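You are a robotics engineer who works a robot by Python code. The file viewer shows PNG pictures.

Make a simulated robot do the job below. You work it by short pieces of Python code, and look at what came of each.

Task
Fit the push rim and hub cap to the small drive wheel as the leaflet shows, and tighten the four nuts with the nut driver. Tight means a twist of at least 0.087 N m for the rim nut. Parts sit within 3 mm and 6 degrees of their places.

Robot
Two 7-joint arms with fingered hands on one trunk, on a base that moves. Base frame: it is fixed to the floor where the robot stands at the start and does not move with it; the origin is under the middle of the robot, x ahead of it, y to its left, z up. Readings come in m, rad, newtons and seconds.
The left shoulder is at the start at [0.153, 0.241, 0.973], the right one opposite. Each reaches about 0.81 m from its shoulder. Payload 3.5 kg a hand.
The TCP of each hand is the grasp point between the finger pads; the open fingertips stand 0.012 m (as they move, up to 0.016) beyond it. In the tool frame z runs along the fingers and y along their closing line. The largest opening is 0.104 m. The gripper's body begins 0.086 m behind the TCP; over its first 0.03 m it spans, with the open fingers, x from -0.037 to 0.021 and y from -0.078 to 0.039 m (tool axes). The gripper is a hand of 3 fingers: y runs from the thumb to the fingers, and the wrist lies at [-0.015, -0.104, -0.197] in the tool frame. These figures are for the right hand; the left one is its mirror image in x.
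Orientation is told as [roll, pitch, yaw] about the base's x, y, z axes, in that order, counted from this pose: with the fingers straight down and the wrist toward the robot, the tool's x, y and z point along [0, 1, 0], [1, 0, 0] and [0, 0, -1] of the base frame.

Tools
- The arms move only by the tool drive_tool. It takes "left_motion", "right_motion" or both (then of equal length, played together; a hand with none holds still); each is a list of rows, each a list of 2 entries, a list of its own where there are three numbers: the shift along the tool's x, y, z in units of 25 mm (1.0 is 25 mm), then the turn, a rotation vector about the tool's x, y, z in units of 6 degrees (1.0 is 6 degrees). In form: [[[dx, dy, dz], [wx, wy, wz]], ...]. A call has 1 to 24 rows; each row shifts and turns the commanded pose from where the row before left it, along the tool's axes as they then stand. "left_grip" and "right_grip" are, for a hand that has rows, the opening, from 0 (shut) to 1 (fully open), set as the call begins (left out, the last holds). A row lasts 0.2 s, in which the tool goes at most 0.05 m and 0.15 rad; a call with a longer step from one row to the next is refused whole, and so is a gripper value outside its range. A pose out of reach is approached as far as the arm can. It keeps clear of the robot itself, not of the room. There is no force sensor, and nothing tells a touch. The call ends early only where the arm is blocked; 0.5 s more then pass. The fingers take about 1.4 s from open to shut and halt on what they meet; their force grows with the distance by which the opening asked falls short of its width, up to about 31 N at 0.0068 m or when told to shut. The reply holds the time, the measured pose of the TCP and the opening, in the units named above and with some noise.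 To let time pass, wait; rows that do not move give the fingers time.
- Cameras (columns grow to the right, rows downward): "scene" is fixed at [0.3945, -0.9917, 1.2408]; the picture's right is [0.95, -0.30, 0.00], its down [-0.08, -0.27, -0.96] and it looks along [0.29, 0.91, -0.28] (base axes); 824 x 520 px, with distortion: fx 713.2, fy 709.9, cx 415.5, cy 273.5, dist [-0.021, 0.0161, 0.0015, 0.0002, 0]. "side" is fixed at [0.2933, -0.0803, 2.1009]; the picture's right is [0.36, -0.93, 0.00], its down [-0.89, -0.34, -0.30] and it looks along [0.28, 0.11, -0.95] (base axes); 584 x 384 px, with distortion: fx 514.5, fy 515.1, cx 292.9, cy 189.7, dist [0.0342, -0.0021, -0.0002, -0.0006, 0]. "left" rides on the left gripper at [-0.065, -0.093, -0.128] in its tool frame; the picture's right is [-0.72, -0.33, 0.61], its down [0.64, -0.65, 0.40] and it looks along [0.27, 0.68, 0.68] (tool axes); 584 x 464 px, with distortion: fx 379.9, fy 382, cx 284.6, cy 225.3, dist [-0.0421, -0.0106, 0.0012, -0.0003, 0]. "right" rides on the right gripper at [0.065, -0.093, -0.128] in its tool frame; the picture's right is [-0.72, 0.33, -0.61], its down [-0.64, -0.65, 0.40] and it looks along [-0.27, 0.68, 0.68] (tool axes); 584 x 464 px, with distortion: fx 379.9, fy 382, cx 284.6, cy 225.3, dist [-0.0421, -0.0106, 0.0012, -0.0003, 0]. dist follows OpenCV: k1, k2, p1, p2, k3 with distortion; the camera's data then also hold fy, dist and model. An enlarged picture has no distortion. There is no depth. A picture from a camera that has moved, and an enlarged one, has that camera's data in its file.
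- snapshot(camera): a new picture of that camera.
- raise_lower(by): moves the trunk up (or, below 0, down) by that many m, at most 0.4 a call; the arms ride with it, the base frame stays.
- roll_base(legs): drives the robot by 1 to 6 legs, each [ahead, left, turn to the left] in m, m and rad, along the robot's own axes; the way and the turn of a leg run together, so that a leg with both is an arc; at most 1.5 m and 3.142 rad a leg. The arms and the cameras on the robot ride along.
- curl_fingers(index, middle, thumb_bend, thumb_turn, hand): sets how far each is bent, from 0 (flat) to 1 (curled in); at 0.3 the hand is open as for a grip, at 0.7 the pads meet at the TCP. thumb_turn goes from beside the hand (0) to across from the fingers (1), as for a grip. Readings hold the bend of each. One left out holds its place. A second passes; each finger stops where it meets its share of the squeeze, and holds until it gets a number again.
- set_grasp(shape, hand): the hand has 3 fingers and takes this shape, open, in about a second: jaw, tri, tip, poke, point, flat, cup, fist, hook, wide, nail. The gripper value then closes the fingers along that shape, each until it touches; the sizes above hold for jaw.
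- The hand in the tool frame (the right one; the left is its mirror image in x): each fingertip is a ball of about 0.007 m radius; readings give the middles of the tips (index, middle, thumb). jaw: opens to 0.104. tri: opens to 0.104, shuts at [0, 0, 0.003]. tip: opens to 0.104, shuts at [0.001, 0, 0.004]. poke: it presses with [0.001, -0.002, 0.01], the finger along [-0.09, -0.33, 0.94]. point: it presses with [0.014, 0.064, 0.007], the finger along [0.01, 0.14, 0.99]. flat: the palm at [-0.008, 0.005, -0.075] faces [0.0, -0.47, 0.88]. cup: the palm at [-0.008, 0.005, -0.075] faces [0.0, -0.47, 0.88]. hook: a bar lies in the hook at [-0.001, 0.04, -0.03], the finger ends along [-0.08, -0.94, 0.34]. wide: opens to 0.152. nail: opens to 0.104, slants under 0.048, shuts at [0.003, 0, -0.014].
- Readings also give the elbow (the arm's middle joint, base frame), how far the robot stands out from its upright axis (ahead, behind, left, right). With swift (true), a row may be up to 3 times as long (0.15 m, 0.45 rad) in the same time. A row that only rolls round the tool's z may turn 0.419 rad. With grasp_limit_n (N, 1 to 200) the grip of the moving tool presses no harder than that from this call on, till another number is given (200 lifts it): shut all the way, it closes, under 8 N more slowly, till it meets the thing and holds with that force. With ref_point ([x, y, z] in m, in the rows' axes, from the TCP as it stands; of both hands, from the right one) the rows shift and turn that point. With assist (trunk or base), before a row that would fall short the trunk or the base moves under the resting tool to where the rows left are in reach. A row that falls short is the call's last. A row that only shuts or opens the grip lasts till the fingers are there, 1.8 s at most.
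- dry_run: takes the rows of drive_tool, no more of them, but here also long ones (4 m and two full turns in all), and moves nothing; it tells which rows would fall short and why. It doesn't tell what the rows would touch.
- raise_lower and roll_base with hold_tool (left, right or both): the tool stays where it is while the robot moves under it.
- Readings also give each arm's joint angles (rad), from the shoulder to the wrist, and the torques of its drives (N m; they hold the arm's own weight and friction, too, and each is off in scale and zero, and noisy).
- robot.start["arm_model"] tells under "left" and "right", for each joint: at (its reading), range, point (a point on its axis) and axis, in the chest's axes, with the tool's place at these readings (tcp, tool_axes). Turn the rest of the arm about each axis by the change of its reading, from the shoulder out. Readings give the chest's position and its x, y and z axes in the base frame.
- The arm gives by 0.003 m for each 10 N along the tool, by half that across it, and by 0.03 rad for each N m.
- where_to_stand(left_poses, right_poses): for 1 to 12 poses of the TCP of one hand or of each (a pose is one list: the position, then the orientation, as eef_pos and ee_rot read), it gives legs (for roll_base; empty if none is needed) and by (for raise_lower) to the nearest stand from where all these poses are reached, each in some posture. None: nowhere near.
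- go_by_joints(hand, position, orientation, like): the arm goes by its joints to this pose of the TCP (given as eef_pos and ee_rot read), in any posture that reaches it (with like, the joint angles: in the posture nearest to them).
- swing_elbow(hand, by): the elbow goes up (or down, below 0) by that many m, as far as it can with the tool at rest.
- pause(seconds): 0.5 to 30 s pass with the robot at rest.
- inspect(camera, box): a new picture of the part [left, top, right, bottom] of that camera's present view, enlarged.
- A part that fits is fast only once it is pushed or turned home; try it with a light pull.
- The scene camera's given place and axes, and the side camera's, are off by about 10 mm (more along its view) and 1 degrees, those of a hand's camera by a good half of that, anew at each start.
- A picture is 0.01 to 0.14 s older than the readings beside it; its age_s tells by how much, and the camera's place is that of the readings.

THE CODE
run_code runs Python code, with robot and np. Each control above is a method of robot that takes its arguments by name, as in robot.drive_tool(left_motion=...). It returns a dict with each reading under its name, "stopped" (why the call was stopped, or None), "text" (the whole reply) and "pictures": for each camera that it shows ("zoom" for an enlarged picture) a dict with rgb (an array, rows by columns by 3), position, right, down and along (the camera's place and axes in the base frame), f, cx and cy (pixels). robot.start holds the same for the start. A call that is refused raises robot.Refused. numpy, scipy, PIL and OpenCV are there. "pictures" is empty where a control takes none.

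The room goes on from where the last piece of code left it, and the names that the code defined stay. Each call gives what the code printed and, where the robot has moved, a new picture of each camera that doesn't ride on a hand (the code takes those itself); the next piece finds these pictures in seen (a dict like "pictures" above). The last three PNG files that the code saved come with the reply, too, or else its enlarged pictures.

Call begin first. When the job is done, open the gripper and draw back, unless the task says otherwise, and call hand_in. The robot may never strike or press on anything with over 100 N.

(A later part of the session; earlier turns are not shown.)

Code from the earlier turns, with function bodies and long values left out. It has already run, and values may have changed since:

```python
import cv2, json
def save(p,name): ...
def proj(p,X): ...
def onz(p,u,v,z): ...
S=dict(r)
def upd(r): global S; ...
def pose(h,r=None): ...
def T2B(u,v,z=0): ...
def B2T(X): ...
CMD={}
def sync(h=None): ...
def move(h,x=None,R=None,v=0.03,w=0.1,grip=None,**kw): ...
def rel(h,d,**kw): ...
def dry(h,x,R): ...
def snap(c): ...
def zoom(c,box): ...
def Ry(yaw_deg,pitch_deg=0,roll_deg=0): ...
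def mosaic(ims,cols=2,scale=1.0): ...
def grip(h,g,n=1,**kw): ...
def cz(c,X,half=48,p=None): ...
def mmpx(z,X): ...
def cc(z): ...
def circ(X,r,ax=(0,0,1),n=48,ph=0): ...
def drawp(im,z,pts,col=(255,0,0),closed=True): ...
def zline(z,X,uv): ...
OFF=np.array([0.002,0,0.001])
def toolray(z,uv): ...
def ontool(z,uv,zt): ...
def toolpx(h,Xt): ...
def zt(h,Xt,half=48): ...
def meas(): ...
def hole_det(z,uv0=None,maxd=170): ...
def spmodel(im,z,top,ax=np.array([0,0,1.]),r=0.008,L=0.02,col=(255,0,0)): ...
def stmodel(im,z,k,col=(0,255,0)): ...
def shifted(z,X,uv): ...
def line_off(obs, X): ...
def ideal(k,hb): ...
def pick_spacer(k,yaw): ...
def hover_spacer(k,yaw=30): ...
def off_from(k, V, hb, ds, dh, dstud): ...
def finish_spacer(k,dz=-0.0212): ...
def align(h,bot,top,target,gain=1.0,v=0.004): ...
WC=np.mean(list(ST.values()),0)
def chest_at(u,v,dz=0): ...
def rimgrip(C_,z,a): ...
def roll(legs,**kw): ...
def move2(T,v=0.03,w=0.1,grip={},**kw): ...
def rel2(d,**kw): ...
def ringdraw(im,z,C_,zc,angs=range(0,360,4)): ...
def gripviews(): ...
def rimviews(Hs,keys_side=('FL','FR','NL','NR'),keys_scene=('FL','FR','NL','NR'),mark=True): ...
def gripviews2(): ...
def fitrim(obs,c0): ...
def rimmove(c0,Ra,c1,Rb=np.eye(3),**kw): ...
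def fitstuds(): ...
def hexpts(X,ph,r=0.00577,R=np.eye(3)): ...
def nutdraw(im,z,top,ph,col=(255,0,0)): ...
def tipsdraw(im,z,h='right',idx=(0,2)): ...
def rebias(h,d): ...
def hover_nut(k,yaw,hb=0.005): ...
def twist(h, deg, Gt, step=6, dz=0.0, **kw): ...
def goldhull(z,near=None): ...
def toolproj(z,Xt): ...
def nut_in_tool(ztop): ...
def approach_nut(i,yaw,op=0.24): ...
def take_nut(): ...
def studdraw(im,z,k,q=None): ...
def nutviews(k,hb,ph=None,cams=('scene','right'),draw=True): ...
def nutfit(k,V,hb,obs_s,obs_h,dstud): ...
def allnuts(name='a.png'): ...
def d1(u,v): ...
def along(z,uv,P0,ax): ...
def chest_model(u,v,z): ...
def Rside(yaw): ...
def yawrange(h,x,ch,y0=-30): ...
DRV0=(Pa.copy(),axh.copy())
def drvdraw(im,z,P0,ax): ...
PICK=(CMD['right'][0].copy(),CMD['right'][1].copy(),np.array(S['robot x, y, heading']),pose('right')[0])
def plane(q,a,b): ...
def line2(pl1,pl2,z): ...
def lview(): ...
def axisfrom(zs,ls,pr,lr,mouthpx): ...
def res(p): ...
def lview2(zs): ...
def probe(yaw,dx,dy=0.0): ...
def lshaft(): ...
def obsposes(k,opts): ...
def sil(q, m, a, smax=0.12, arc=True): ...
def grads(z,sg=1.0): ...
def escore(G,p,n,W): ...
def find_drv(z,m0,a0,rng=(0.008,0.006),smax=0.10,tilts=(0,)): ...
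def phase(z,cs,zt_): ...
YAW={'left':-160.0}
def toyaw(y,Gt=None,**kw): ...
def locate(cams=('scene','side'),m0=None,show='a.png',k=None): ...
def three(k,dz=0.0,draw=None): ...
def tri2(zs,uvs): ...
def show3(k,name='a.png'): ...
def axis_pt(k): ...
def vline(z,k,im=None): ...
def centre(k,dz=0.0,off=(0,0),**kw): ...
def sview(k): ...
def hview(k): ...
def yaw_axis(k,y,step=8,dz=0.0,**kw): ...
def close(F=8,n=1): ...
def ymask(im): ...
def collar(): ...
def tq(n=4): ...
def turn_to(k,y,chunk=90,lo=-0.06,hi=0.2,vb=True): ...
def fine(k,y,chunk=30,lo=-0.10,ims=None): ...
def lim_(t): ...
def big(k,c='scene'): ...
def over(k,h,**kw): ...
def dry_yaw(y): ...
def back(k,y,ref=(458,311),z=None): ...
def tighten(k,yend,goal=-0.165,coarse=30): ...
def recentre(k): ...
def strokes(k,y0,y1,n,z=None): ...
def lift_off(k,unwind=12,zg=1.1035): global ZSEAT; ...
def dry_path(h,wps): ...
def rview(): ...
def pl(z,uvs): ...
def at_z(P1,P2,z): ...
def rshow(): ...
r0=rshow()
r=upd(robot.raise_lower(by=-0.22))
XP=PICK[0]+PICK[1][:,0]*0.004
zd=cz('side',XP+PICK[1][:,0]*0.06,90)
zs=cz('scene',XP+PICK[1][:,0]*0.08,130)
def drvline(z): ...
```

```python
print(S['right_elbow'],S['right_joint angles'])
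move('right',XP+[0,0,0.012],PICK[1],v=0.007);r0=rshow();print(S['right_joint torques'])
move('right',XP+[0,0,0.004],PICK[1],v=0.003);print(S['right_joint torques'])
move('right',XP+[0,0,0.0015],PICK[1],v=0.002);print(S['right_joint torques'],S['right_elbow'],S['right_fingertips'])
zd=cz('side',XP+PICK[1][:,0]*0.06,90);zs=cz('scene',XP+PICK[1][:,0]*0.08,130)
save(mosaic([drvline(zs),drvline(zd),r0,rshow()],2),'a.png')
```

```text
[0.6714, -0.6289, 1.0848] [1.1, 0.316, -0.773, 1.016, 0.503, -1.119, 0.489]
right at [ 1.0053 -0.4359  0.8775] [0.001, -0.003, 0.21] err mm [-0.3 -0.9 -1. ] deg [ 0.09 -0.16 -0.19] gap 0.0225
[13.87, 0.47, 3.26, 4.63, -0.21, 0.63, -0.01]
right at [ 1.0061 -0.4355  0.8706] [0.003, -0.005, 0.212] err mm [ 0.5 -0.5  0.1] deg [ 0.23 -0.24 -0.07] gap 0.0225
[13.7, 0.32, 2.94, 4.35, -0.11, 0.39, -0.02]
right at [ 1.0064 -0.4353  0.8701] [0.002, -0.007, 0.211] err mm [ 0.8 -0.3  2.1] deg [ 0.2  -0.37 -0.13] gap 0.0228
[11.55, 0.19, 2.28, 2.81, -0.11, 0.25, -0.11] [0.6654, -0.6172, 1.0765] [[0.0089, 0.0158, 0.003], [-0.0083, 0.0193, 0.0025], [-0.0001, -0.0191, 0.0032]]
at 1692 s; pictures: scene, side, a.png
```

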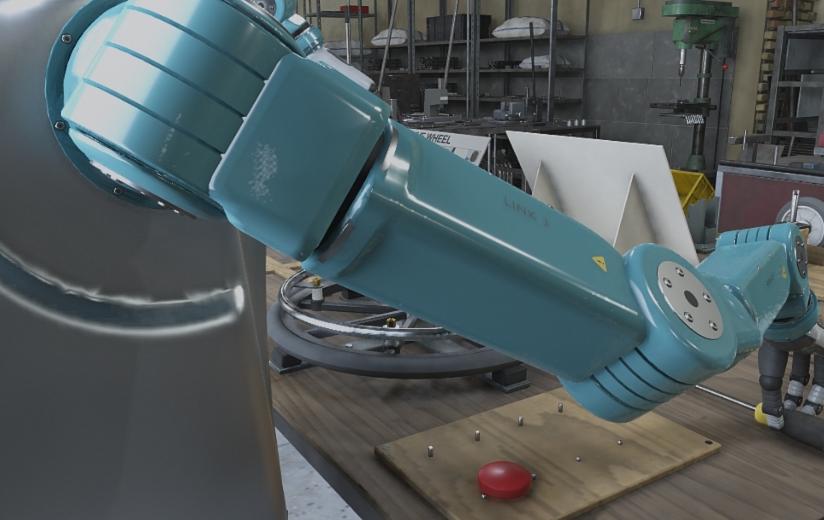

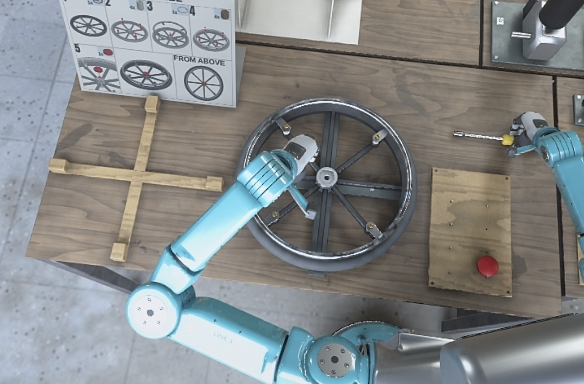

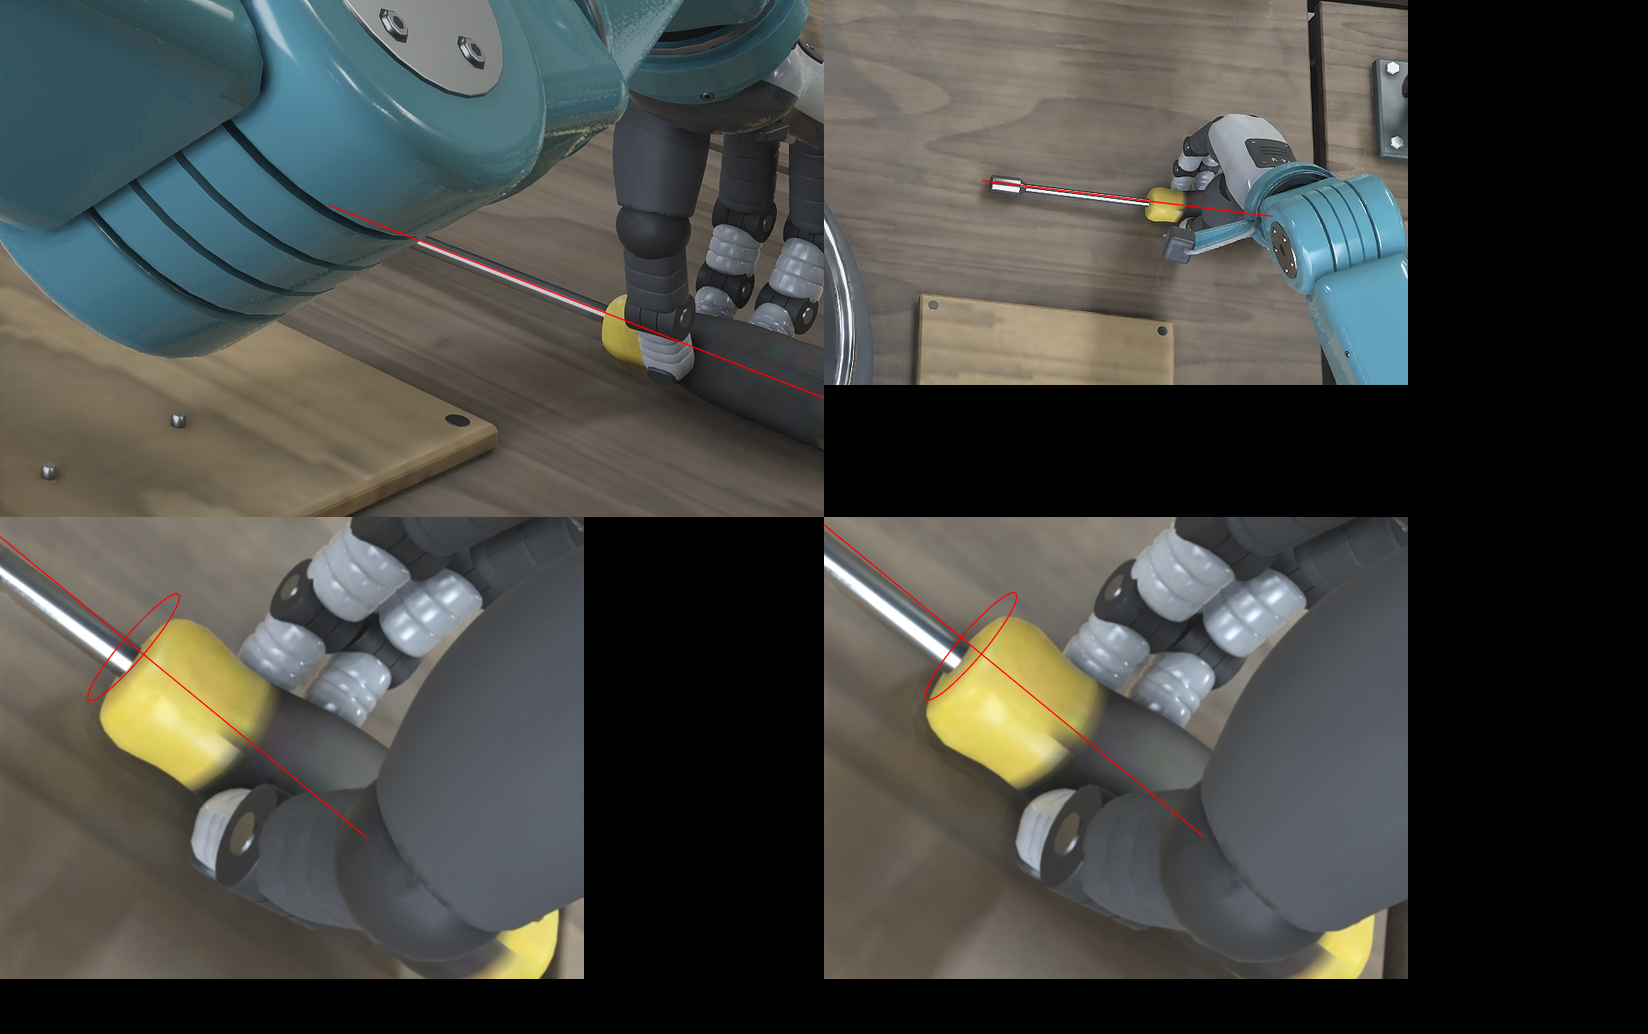

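```python
rel('right',[0,0,0.0008],quiet=True)
grip('right',0.0,n=1,grasp_limit_n=4)
grip('right',0.30,n=3);r0=rshow()
grip('right',0.48,n=4);r1=rshow()
rel('right',[0,0,0.06],v=0.01)
zd=cz('side',XP+PICK[1][:,0]*0.06,90)
save(mosaic([r0,r1,drvline(zd),snap('right')['rgb']],2),'a.png')
```

```text
right at [ 1.0063 -0.4375  0.9282] [0.008, -0.001, 0.21] err mm [ 0.7 -2.5 -0.6] deg [ 0.46  0.04 -0.19] gap 0.0477
at 1698 s; pictures: scene, side, a.png
```

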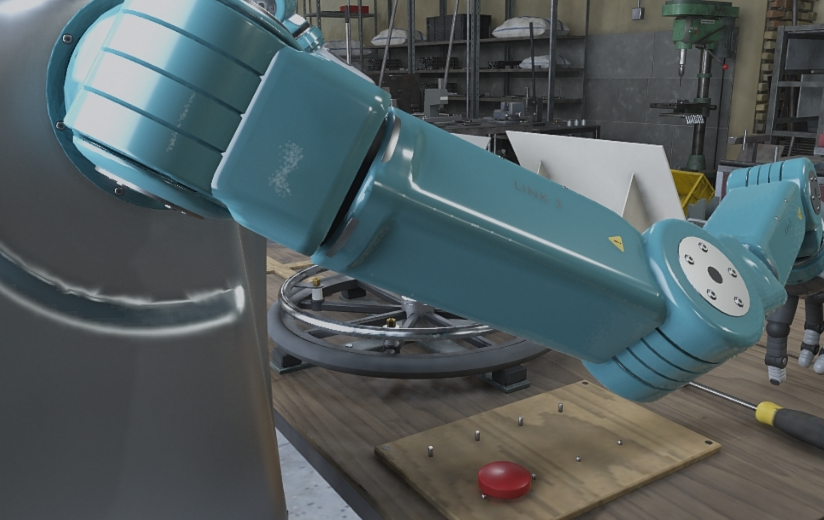

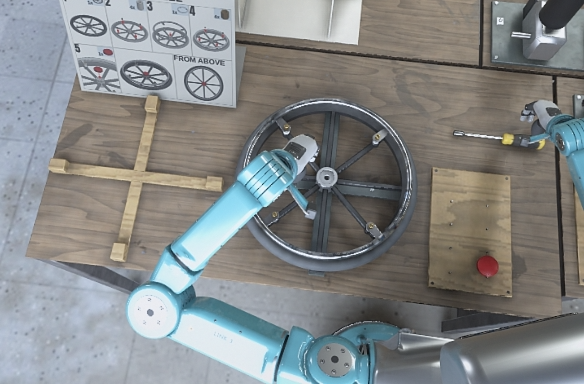

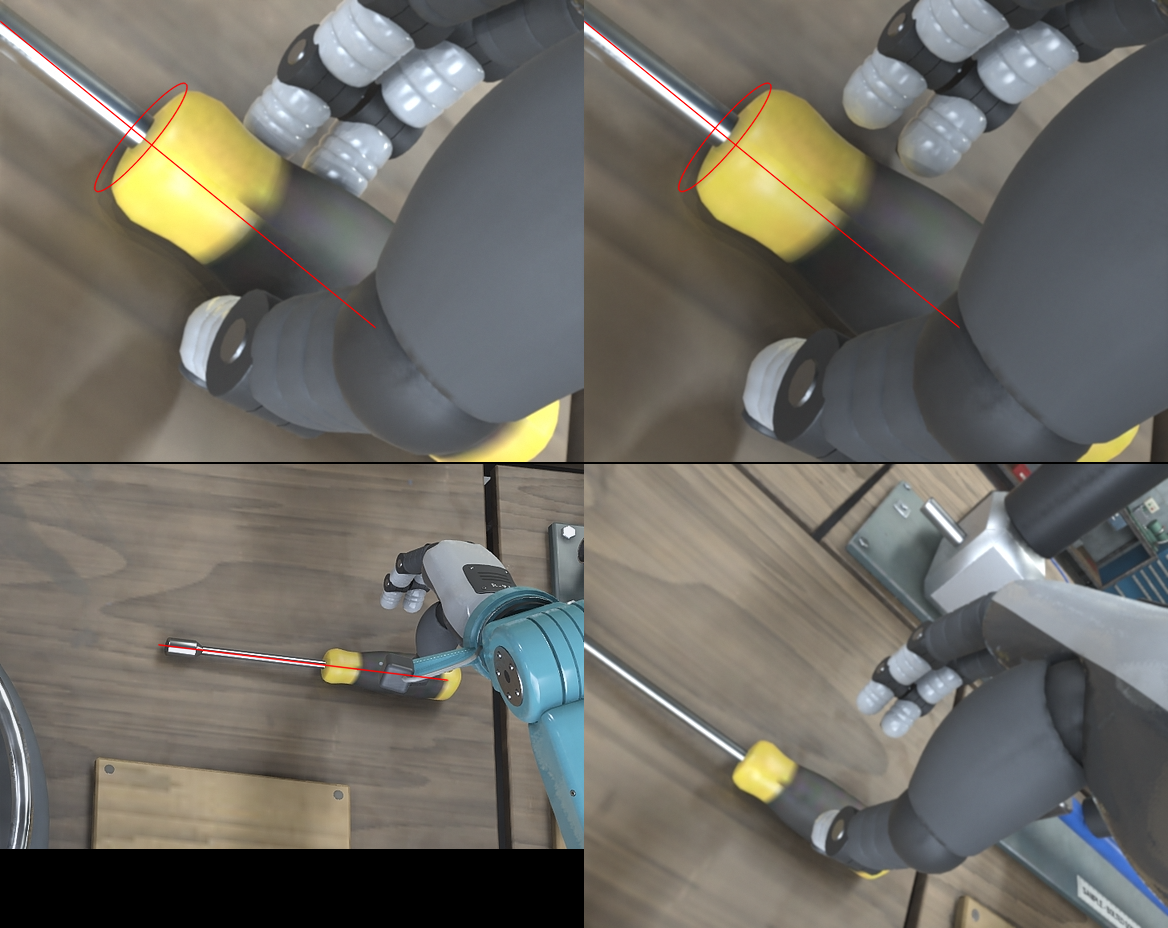

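```python
move('right',T2B(0.74,-0.70,1.12),Ry(10),v=0.025)
r=upd(robot.raise_lower(by=0.16));print(r['stopped'],S['chest position']);sync()
move('left',T2B(0.55,0.05,1.36),Ry(-20),v=0.025)
z5=zoom('scene',[330,170,470,258])
HUB=np.r_[WC[:2],0.915];CAP=np.array([0.657,-0.446,0.868])
zh=cz('scene',HUB,69);zc=cz('scene',CAP,69);zhs=cz('side',HUB,48);zcs=cz('side',CAP,48)
save(z5['rgb'],'c.png');save(mosaic([zh,zc],2),'a.png');save(mosaic([zhs,zcs],2),'b.png')
```

```text
right at [ 0.8879 -0.4997  1.1174] [0.001, -0.003, 0.409] err mm [ 0.5  0.5 -2.6] deg [ 0.12 -0.13 -0.57] gap 0.0477
None [0.3017, -0.3905, 1.3919]
left at [0.5214 0.1813 1.3626] [0.003, -0.001, -0.107] err mm [-0.2 -0.3  2.6] deg [ 0.16 -0.08 -0.13] gap 0.053
at 1705 s; pictures: scene, side, c.png, a.png, b.png
```

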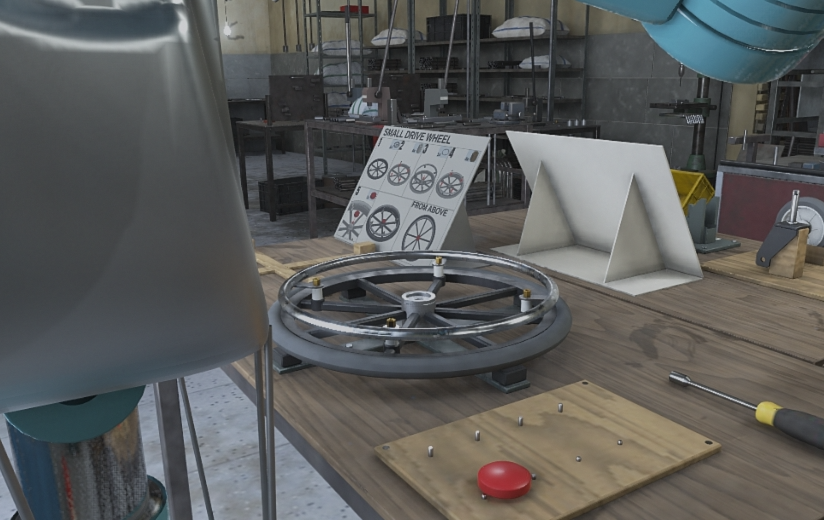

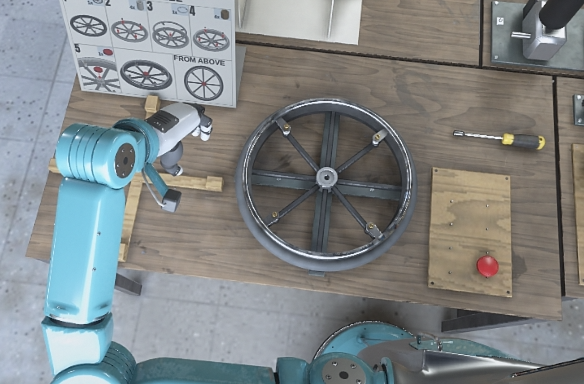

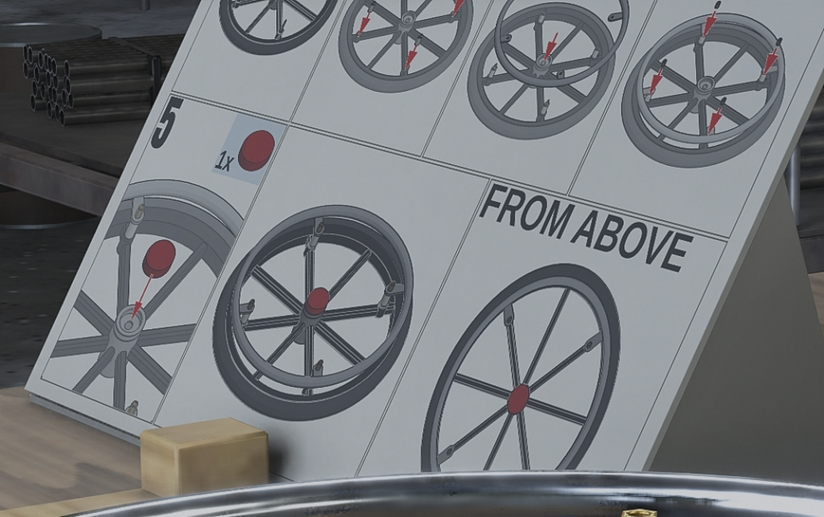

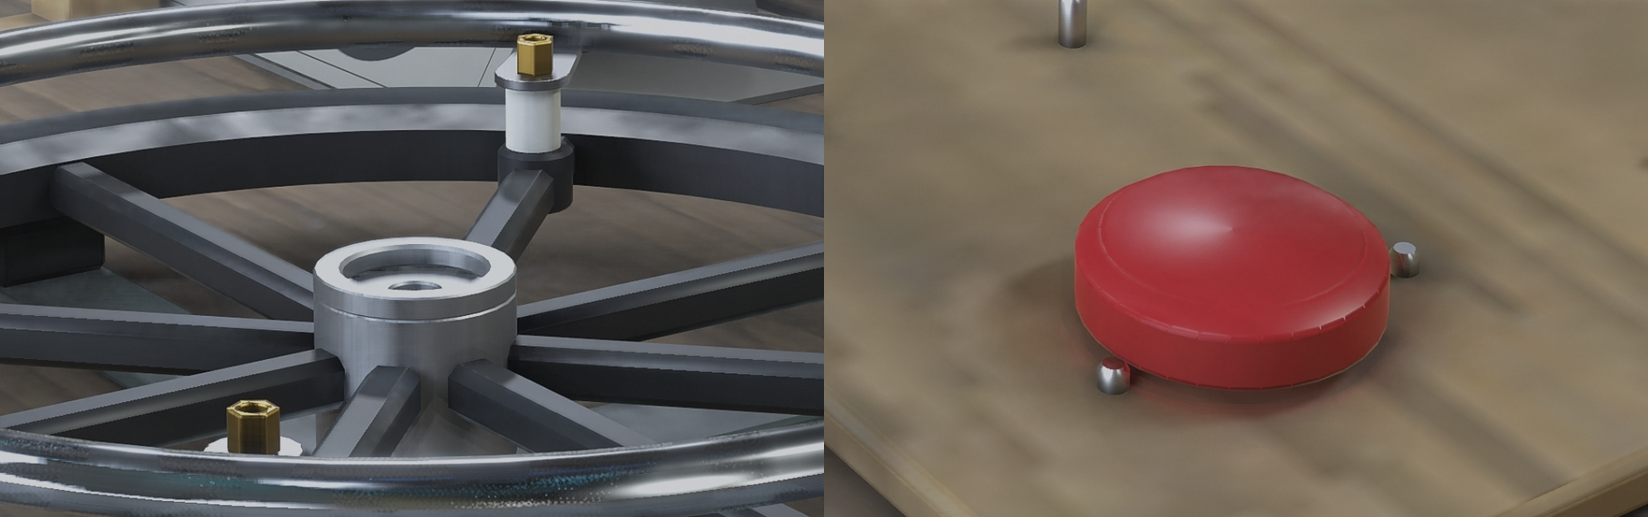

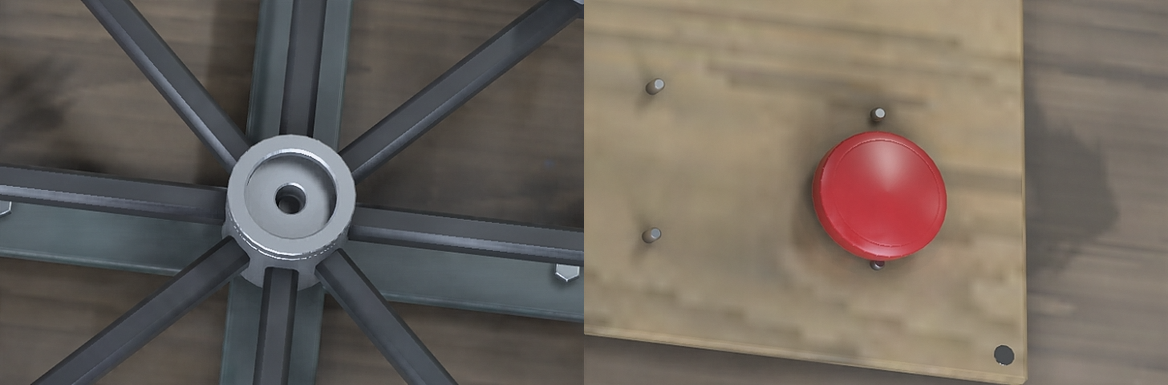

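```python
HUB=tri2([zh,zhs],[(415,267.5),(292,194)]);print(HUB,HUB[:2]-WC[:2],'hub dia',204*mmpx(zh,HUB),128*mmpx(zhs,HUB))
def draw(z,items):
    im=z['rgb'].copy()
    for X,r,col in items: drawp(im,z,circ(np.array(X),r),col)
    return im
rh=0.102*mmpx(zh,HUB)
# cap: bottom rim on the board
pb=onz(cc(zc),410,390,0.8586);o=np.array(cc(zc)['position']);dirh=(pb-o)[:2]/np.linalg.norm((pb-o)[:2])
rc=0.1575*mmpx(zc,CAP);C0=np.r_[pb[:2]+dirh*rc,0.8586];print('cap',C0,B2T(C0),'r',rc,rh)
it=[(C0,rc,(0,255,0)),(C0+[0,0,0.010],rc,(0,255,255))]
ih=[(HUB,rh,(255,0,0)),(HUB-[0,0,0.007],rh,(0,255,0)),(HUB,rh*0.735,(255,0,0))]
save(mosaic([draw(zh,ih),draw(zc,it)],2),'a.png');save(mosaic([draw(zhs,ih),draw(zcs,it)],2),'b.png')
```

```text
[ 0.7159 -0.012   0.9128] [-0.0001 -0.0003] hub dia 52.00247042339766 51.81276350910403
cap [ 0.6596 -0.4406  0.8586] [ 0.5335 -0.587   0.8586] r 0.025218230977933125 0.02600123521169883
at 1705 s; pictures: a.png, b.png
```

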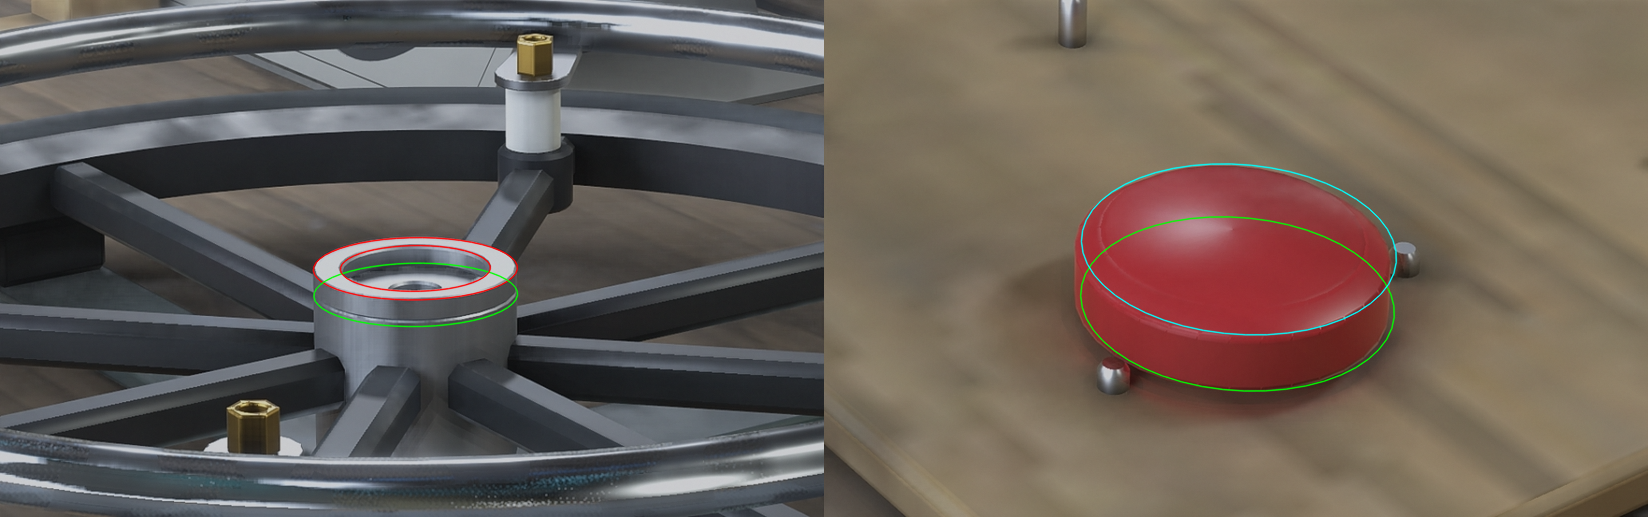

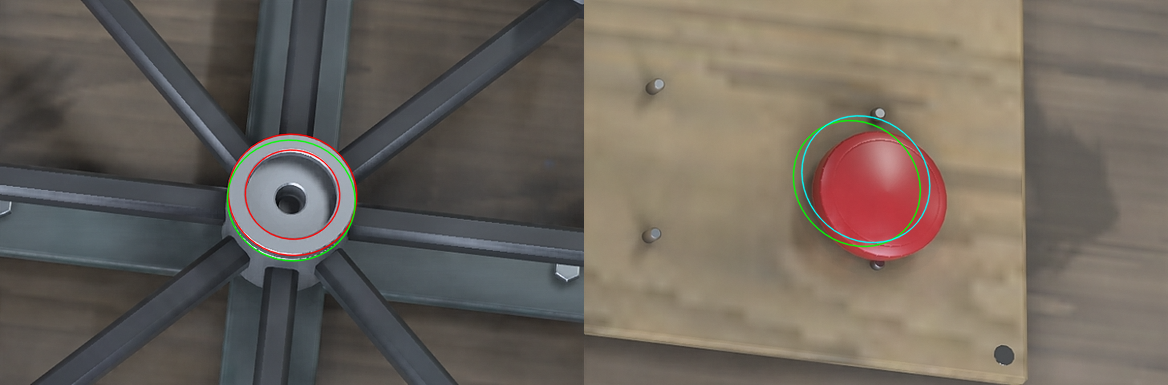

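```python
CT=tri2([zc,zcs],[(409.5,250),(299.5,193.5)]);rc=0.1575*mmpx(zc,CT);print(CT,B2T(CT),rc,proj(cc(zc),CT),proj(cc(zcs),CT))
it=[(CT-[0,0,0.0098],rc,(0,255,0)),(CT,rc,(0,255,255))]
save(mosaic([draw(zc,it),draw(zcs,it)],2),'a.png')
print(S['right_joint angles'],B2T(CMD['right'][0]))
for yw in(20,45,70,90):
    print(yw,dry_path('right',[(CT+[0,0,0.15],Ry(yw)),(CT+[0,0,0.0],Ry(yw))]).split('\n')[0])
```

```text
[ 0.6553 -0.4476  0.8728] [ 0.5276 -0.5928  0.8728] 0.02509590354475627 [408.4435 250.3926] [299.755  193.1205]
[1.124, 0.576, -0.522, 1.667, 0.813, -1.73, 0.38] [ 0.7398 -0.7007  1.2783]
20 every row is in reach
45 every row is in reach
70 every row is in reach
90 every row is in reach
at 1705 s; pictures: scene, side, a.png
```

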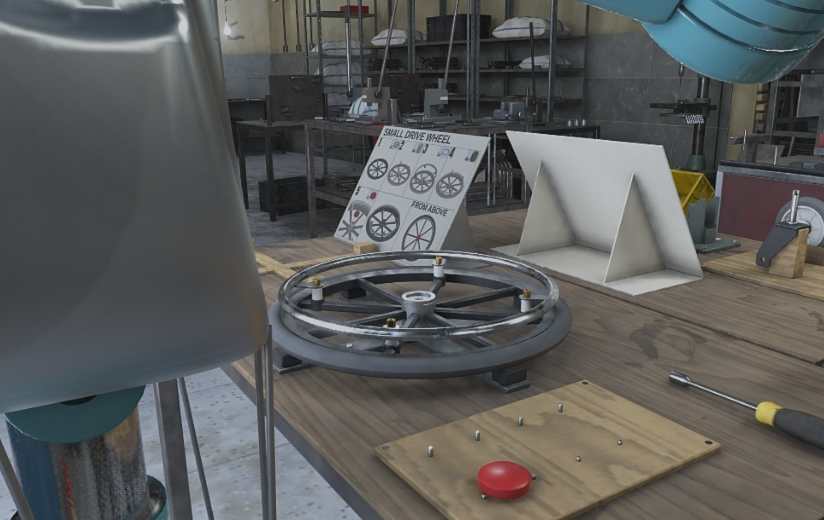

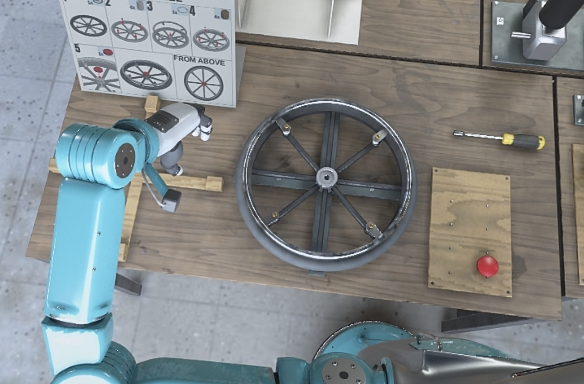

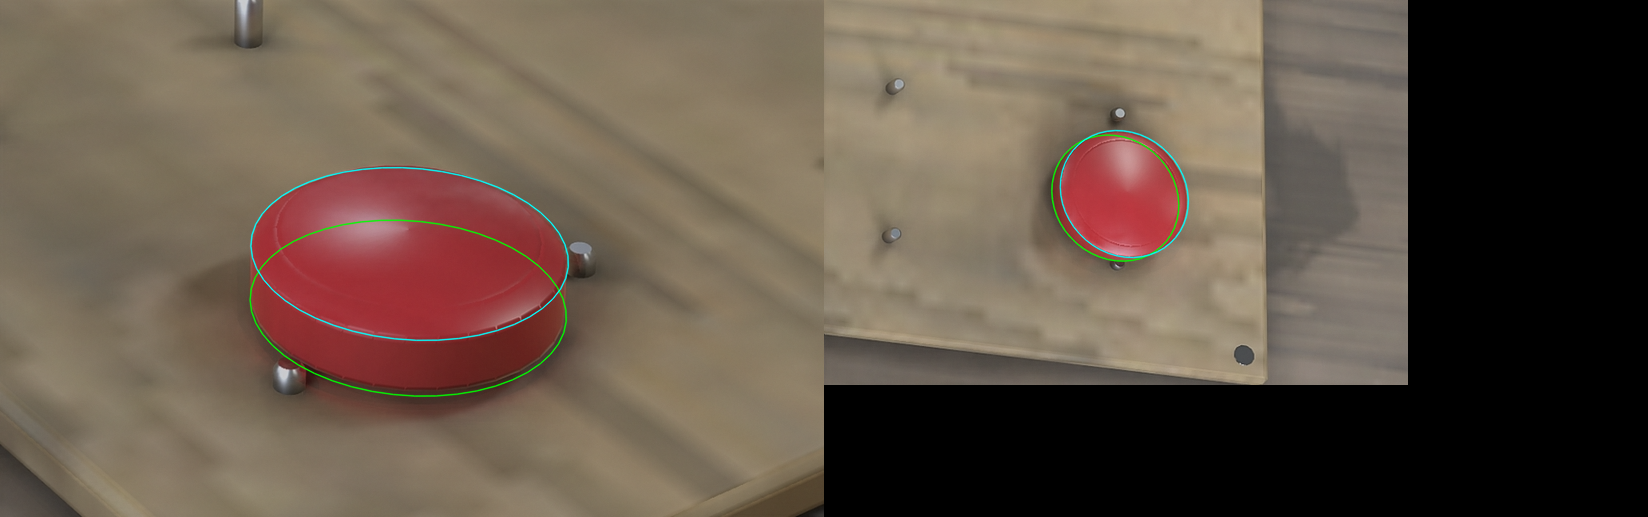

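```python
CC=np.r_[CT[:2],0.8685];RC=Ry(50);GT=np.array([0.002,-0.001,0.0045])
move('right',CC+[0,0,0.12]-RC@GT,RC,v=0.025,grip=0.68)
move('right',CC+[0,0,0.022]-RC@GT,RC,v=0.012);print(S['right_joint angles'],S['right_fingertips'],S['right_elbow'],S['chest position'])
def capviews(X,items,cams=('scene','side','right')):
    ims=[];Z=[]
    for c_ in cams:
        z=cz(c_,X,69 if c_=='scene' else 48) if c_!='right' else zt('right',[0,0,0.01],150)
        Z.append(z);im=draw(z,items);x,R=pose('right')
        for t in S['right_fingertips']:
            P=x+R@(np.array(t)+OFF);drawp(im,z,circ(P,0.007,P-np.array(cc(z)['position'])),(255,255,0))
        ims.append(im)
    save(mosaic(ims,2),'a.png');return Z
Z=capviews(CC+[0,0,0.01],it)
```

```text
right at [ 0.6555 -0.4485  0.9967] [0.004, -0.004, 1.121] err mm [-2.  -0.9  3.7] deg [0.31 0.11 0.23] gap 0.0718
right at [ 0.6574 -0.4473  0.8955] [0.005, -0.002, 1.118] err mm [-0.1  0.3  0.5] deg [0.23 0.21 0.06] gap 0.0718
[0.166, 0.672, -0.791, 1.852, 0.648, -0.813, -0.126] [[0.0097, 0.0419, 0.0035], [-0.0086, 0.0418, 0.0041], [-0.0004, -0.0436, 0.0029]] [0.4712, -0.7732, 1.1481] [0.3013, -0.3906, 1.392]
at 1711 s; pictures: scene, side, a.png
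```

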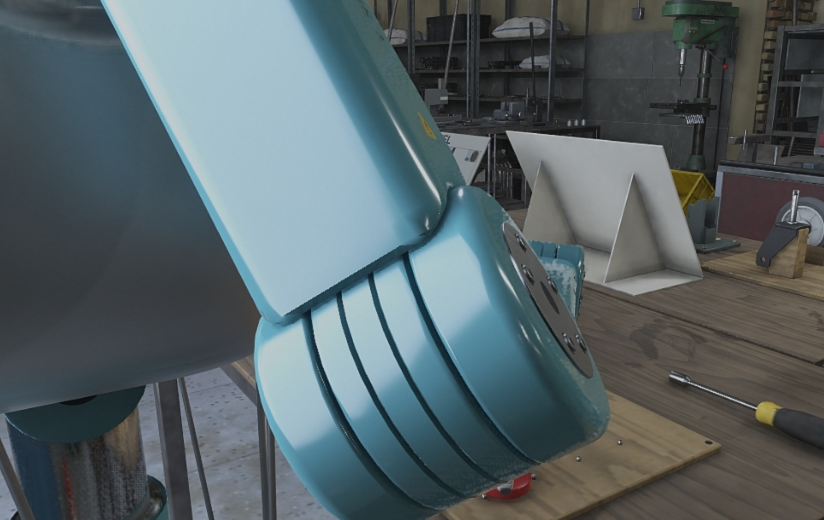

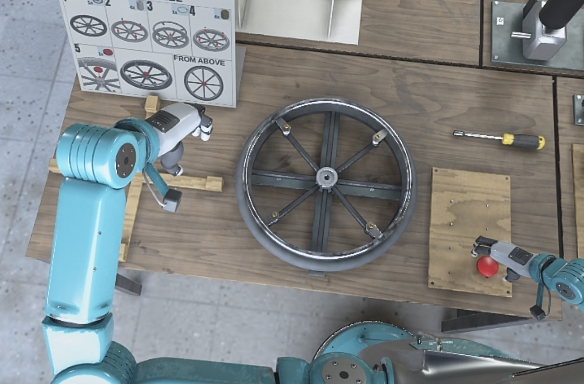

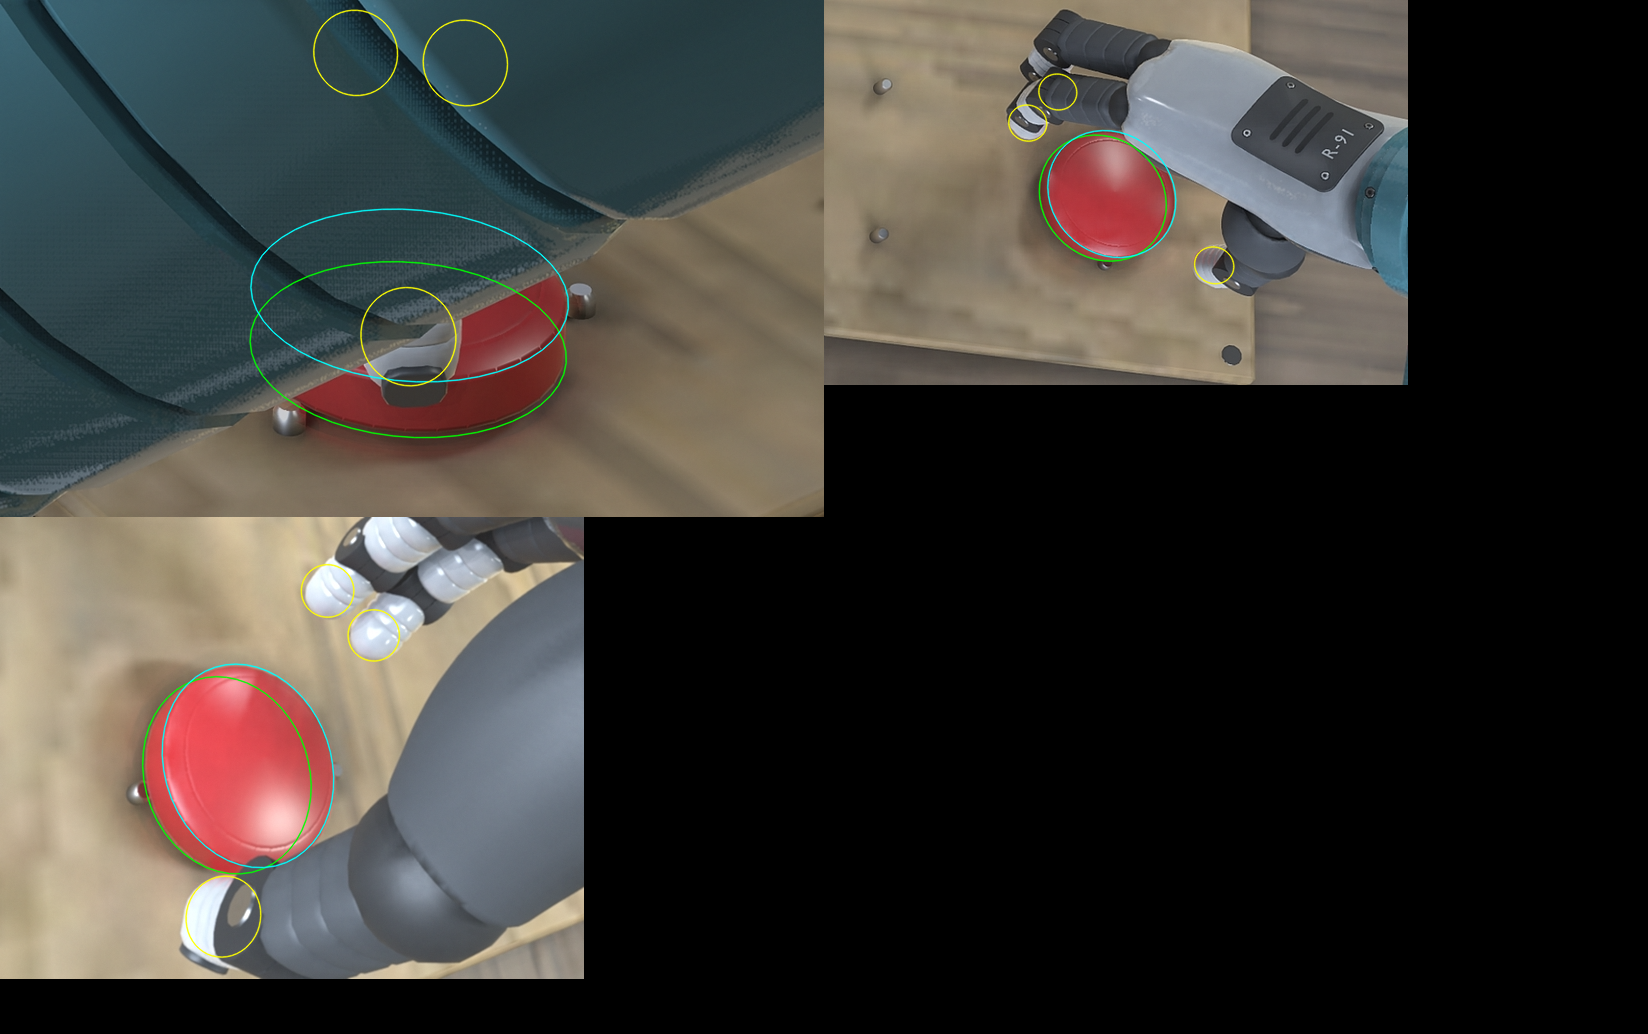

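```python
move('right',CC+[0,0,0.0003]-RC@GT,RC,v=0.006,grip=0.60);print(S['right_joint torques'],S['right_fingertips'])
grip('right',0.0,n=1,grasp_limit_n=6);print(S['right_finger_gap'],S['right_fingertips'])
grip('right',0.0,n=2,grasp_limit_n=9);print(S['right_finger_gap'],S['right_fingertips'],pose('right')[0])
Z=capviews(CC+[0,0,0.003],it,cams=('side','right'))
```

```text
right at [ 0.6562 -0.447   0.8755] [0.006, -0.003, 1.121] err mm [-1.3  0.6  2.2] deg [0.3  0.23 0.23] gap 0.0638
[4.5, 3.28, 3.02, 4.94, 0.08, 0.53, 0.04] [[0.0092, 0.0377, 0.0035], [-0.0087, 0.038, 0.0024], [0.0001, -0.038, 0.0034]]
0.043 [[0.0083, 0.0276, 0.0043], [-0.0074, 0.028, 0.0039], [-0.001, -0.0323, 0.0023]]
0.042 [[0.0089, 0.0263, 0.0047], [-0.0088, 0.0269, 0.0038], [-0.001, -0.0323, 0.0023]] [ 0.6563 -0.4472  0.8755]
at 1714 s; pictures: scene, side, a.png
```

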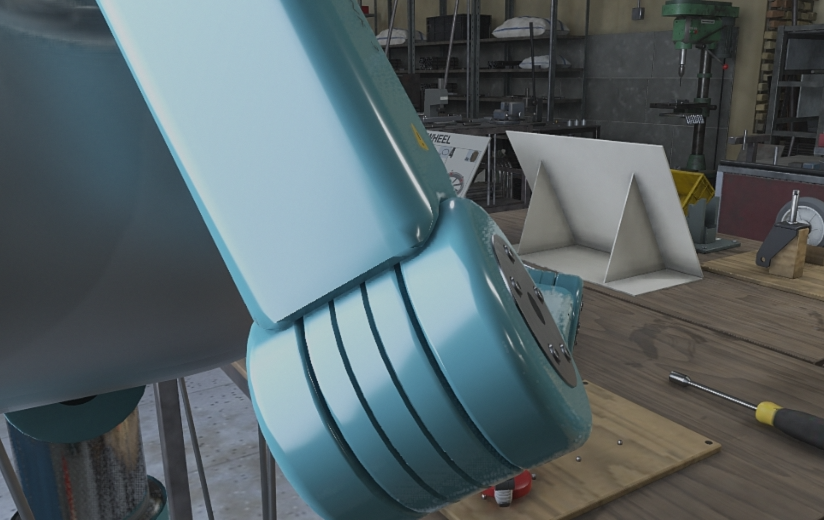

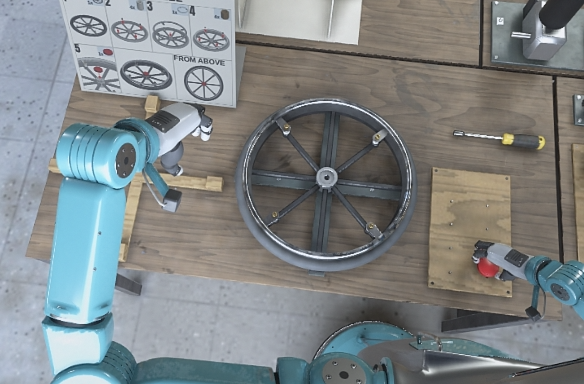

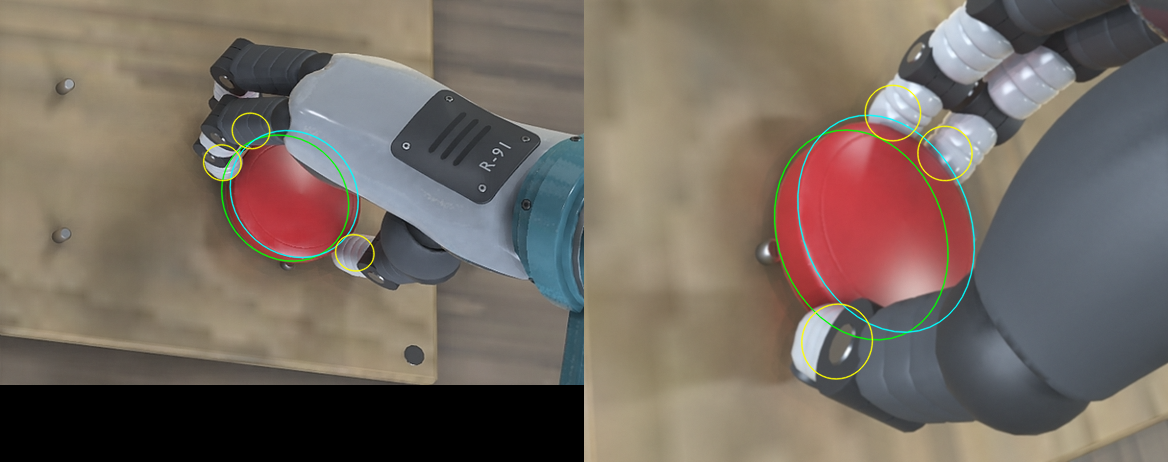

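```python
grip('right',0.58,n=2)
def tqr(n=3): return np.mean([robot.drive_tool(right_motion=[[[0,0,0],[0,0,0]]])['right_joint torques'] for i in range(n)],0)
def pr(n=3): return np.mean([robot.drive_tool(right_motion=[[[0,0,0],[0,0,0]]])['right_eef_pos'] for i in range(n)],0)
print(tqr().round(2))
rel('right',[0,0,-0.002]);print(tqr().round(2),pr())
grip('right',0.0,n=1,grasp_limit_n=6);print(S['right_finger_gap'],S['right_fingertips'])
grip('right',0.0,n=2,grasp_limit_n=9);print(S['right_finger_gap'],S['right_fingertips'],pose('right')[0])
Z=capviews(CC+[0,0,0.003],it,cams=('scene','side','right'))
```

```text
[4.96 3.48 2.93 4.72 0.16 0.48 0.02]
right at [ 0.6554 -0.4478  0.8733] [0.004, -0.004, 1.119] err mm [-2.1 -0.2  2. ] deg [0.31 0.11 0.11] gap 0.0583
[5.   3.11 2.97 4.81 0.16 0.47 0.  ] [ 0.6553 -0.4476  0.8734]
0.0434 [[0.0095, 0.0282, 0.0037], [-0.0093, 0.0293, 0.0041], [-0.0004, -0.0297, 0.0024]]
0.0428 [[0.0095, 0.0282, 0.0037], [-0.0093, 0.0293, 0.0041], [-0.0004, -0.0297, 0.0024]] [ 0.6552 -0.4476  0.8734]
at 1720 s; pictures: scene, side, a.png
```

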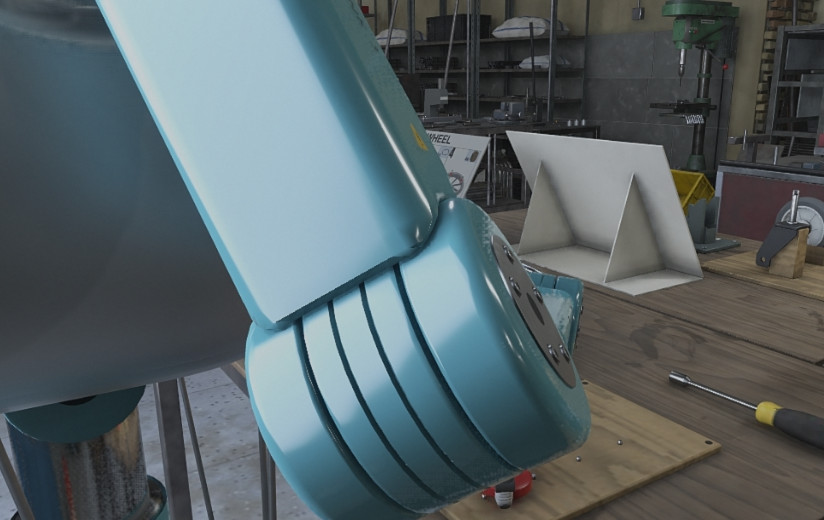

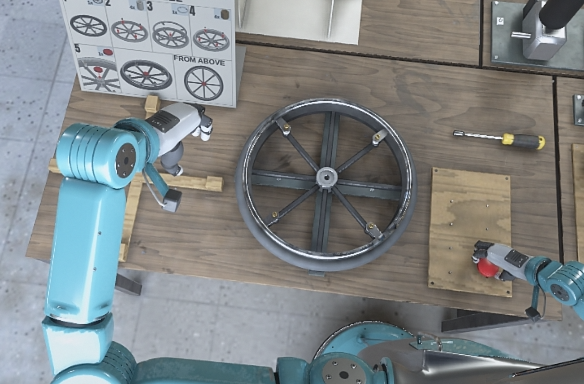

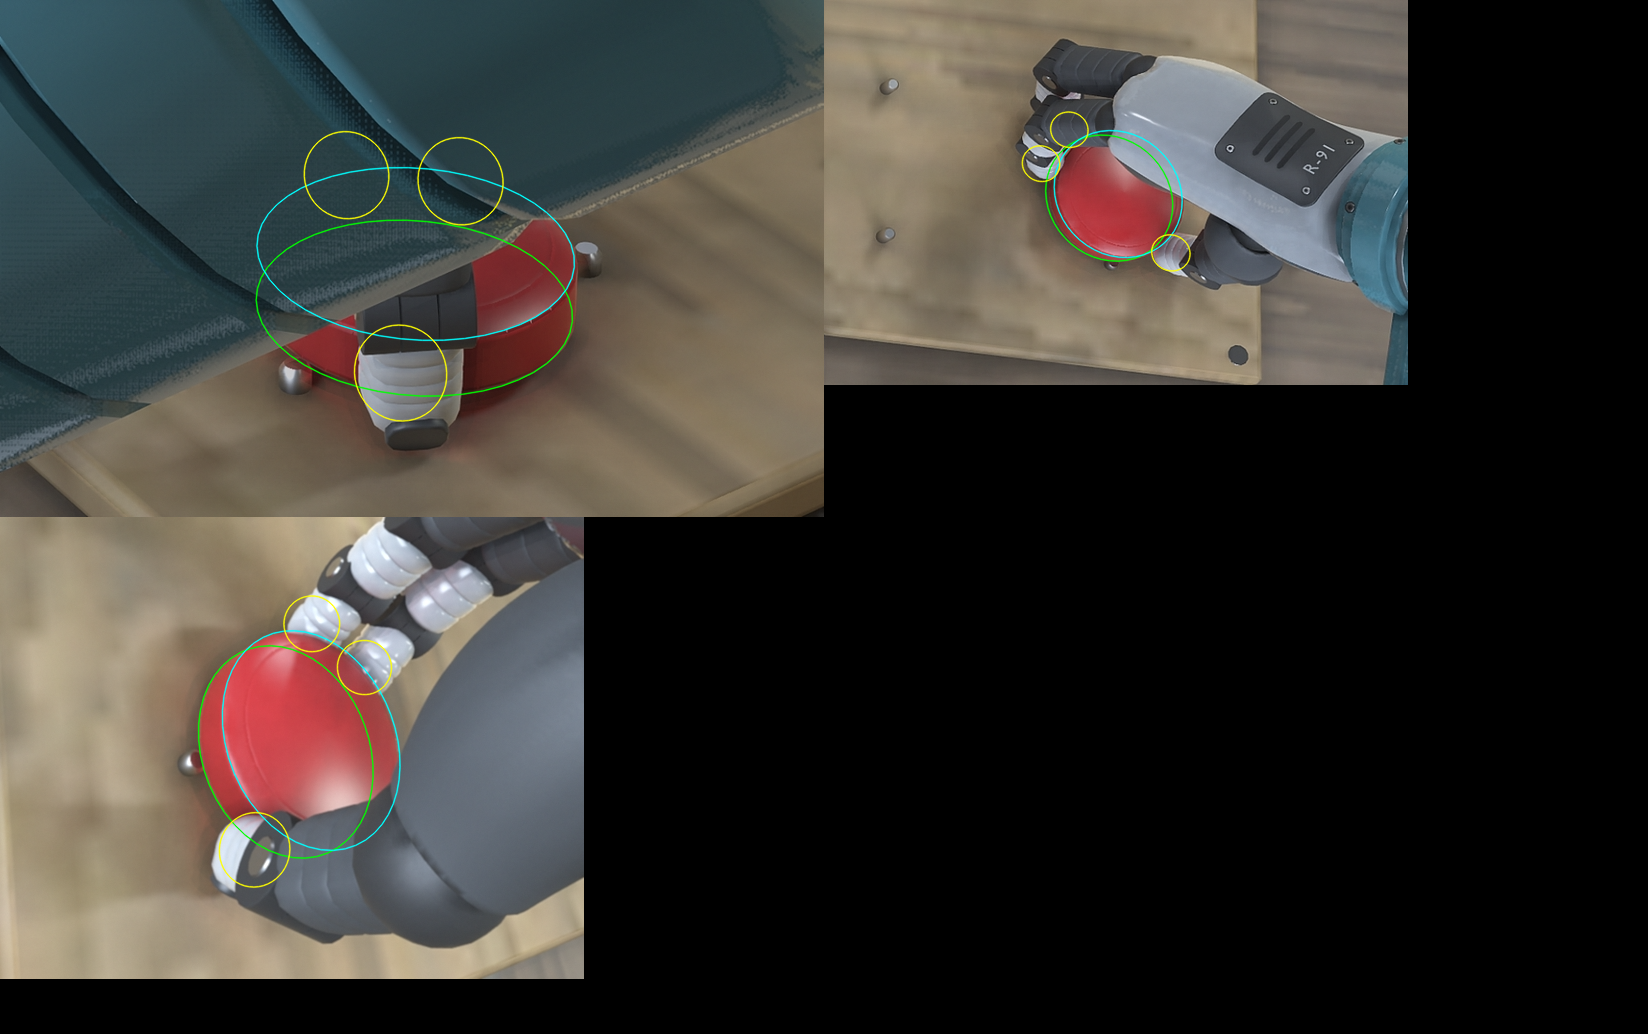

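```python
x,R=pose('right');CTT=R.T@(CT-x);print(CTT)
def rcap():
    z=zt('right',[0,0,0.003],110);x,R=pose('right');im=z['rgb'].copy()
    for dz,col in((0,(0,255,255)),(0.0088,(0,255,0))):
        cv2.polylines(im,[toolproj(z,circ(CTT+[0,0,dz],rc)).round().astype(np.int32)],True,col,1)
    return z,im
z0,r0=rcap()
rel('right',[0,0,0.01],v=0.003);z1,r1=rcap();print(S['right_finger_gap'])
assert S['right_finger_gap']>0.039
rel('right',[0,0,0.13],v=0.015);z2,r2=rcap()
save(mosaic([r0,r1,r2],3),'a.png');print(S['right_fingertips'])
```

```text
[-0.0001  0.0001  0.0006]
right at [ 0.6561 -0.4489  0.8816] [0.006, -0.004, 1.119] err mm [-1.4 -1.3  0.3] deg [0.36 0.21 0.11] gap 0.0428
0.0428
right at [ 0.6564 -0.4474  1.012 ] [0.004, -0.004, 1.119] err mm [-1.1  0.2  0.7] deg [0.31 0.11 0.11] gap 0.0428
[[0.0095, 0.0282, 0.0037], [-0.0093, 0.0293, 0.0041], [-0.0004, -0.0297, 0.0024]]
at 1724 s; pictures: scene, side, a.png
```

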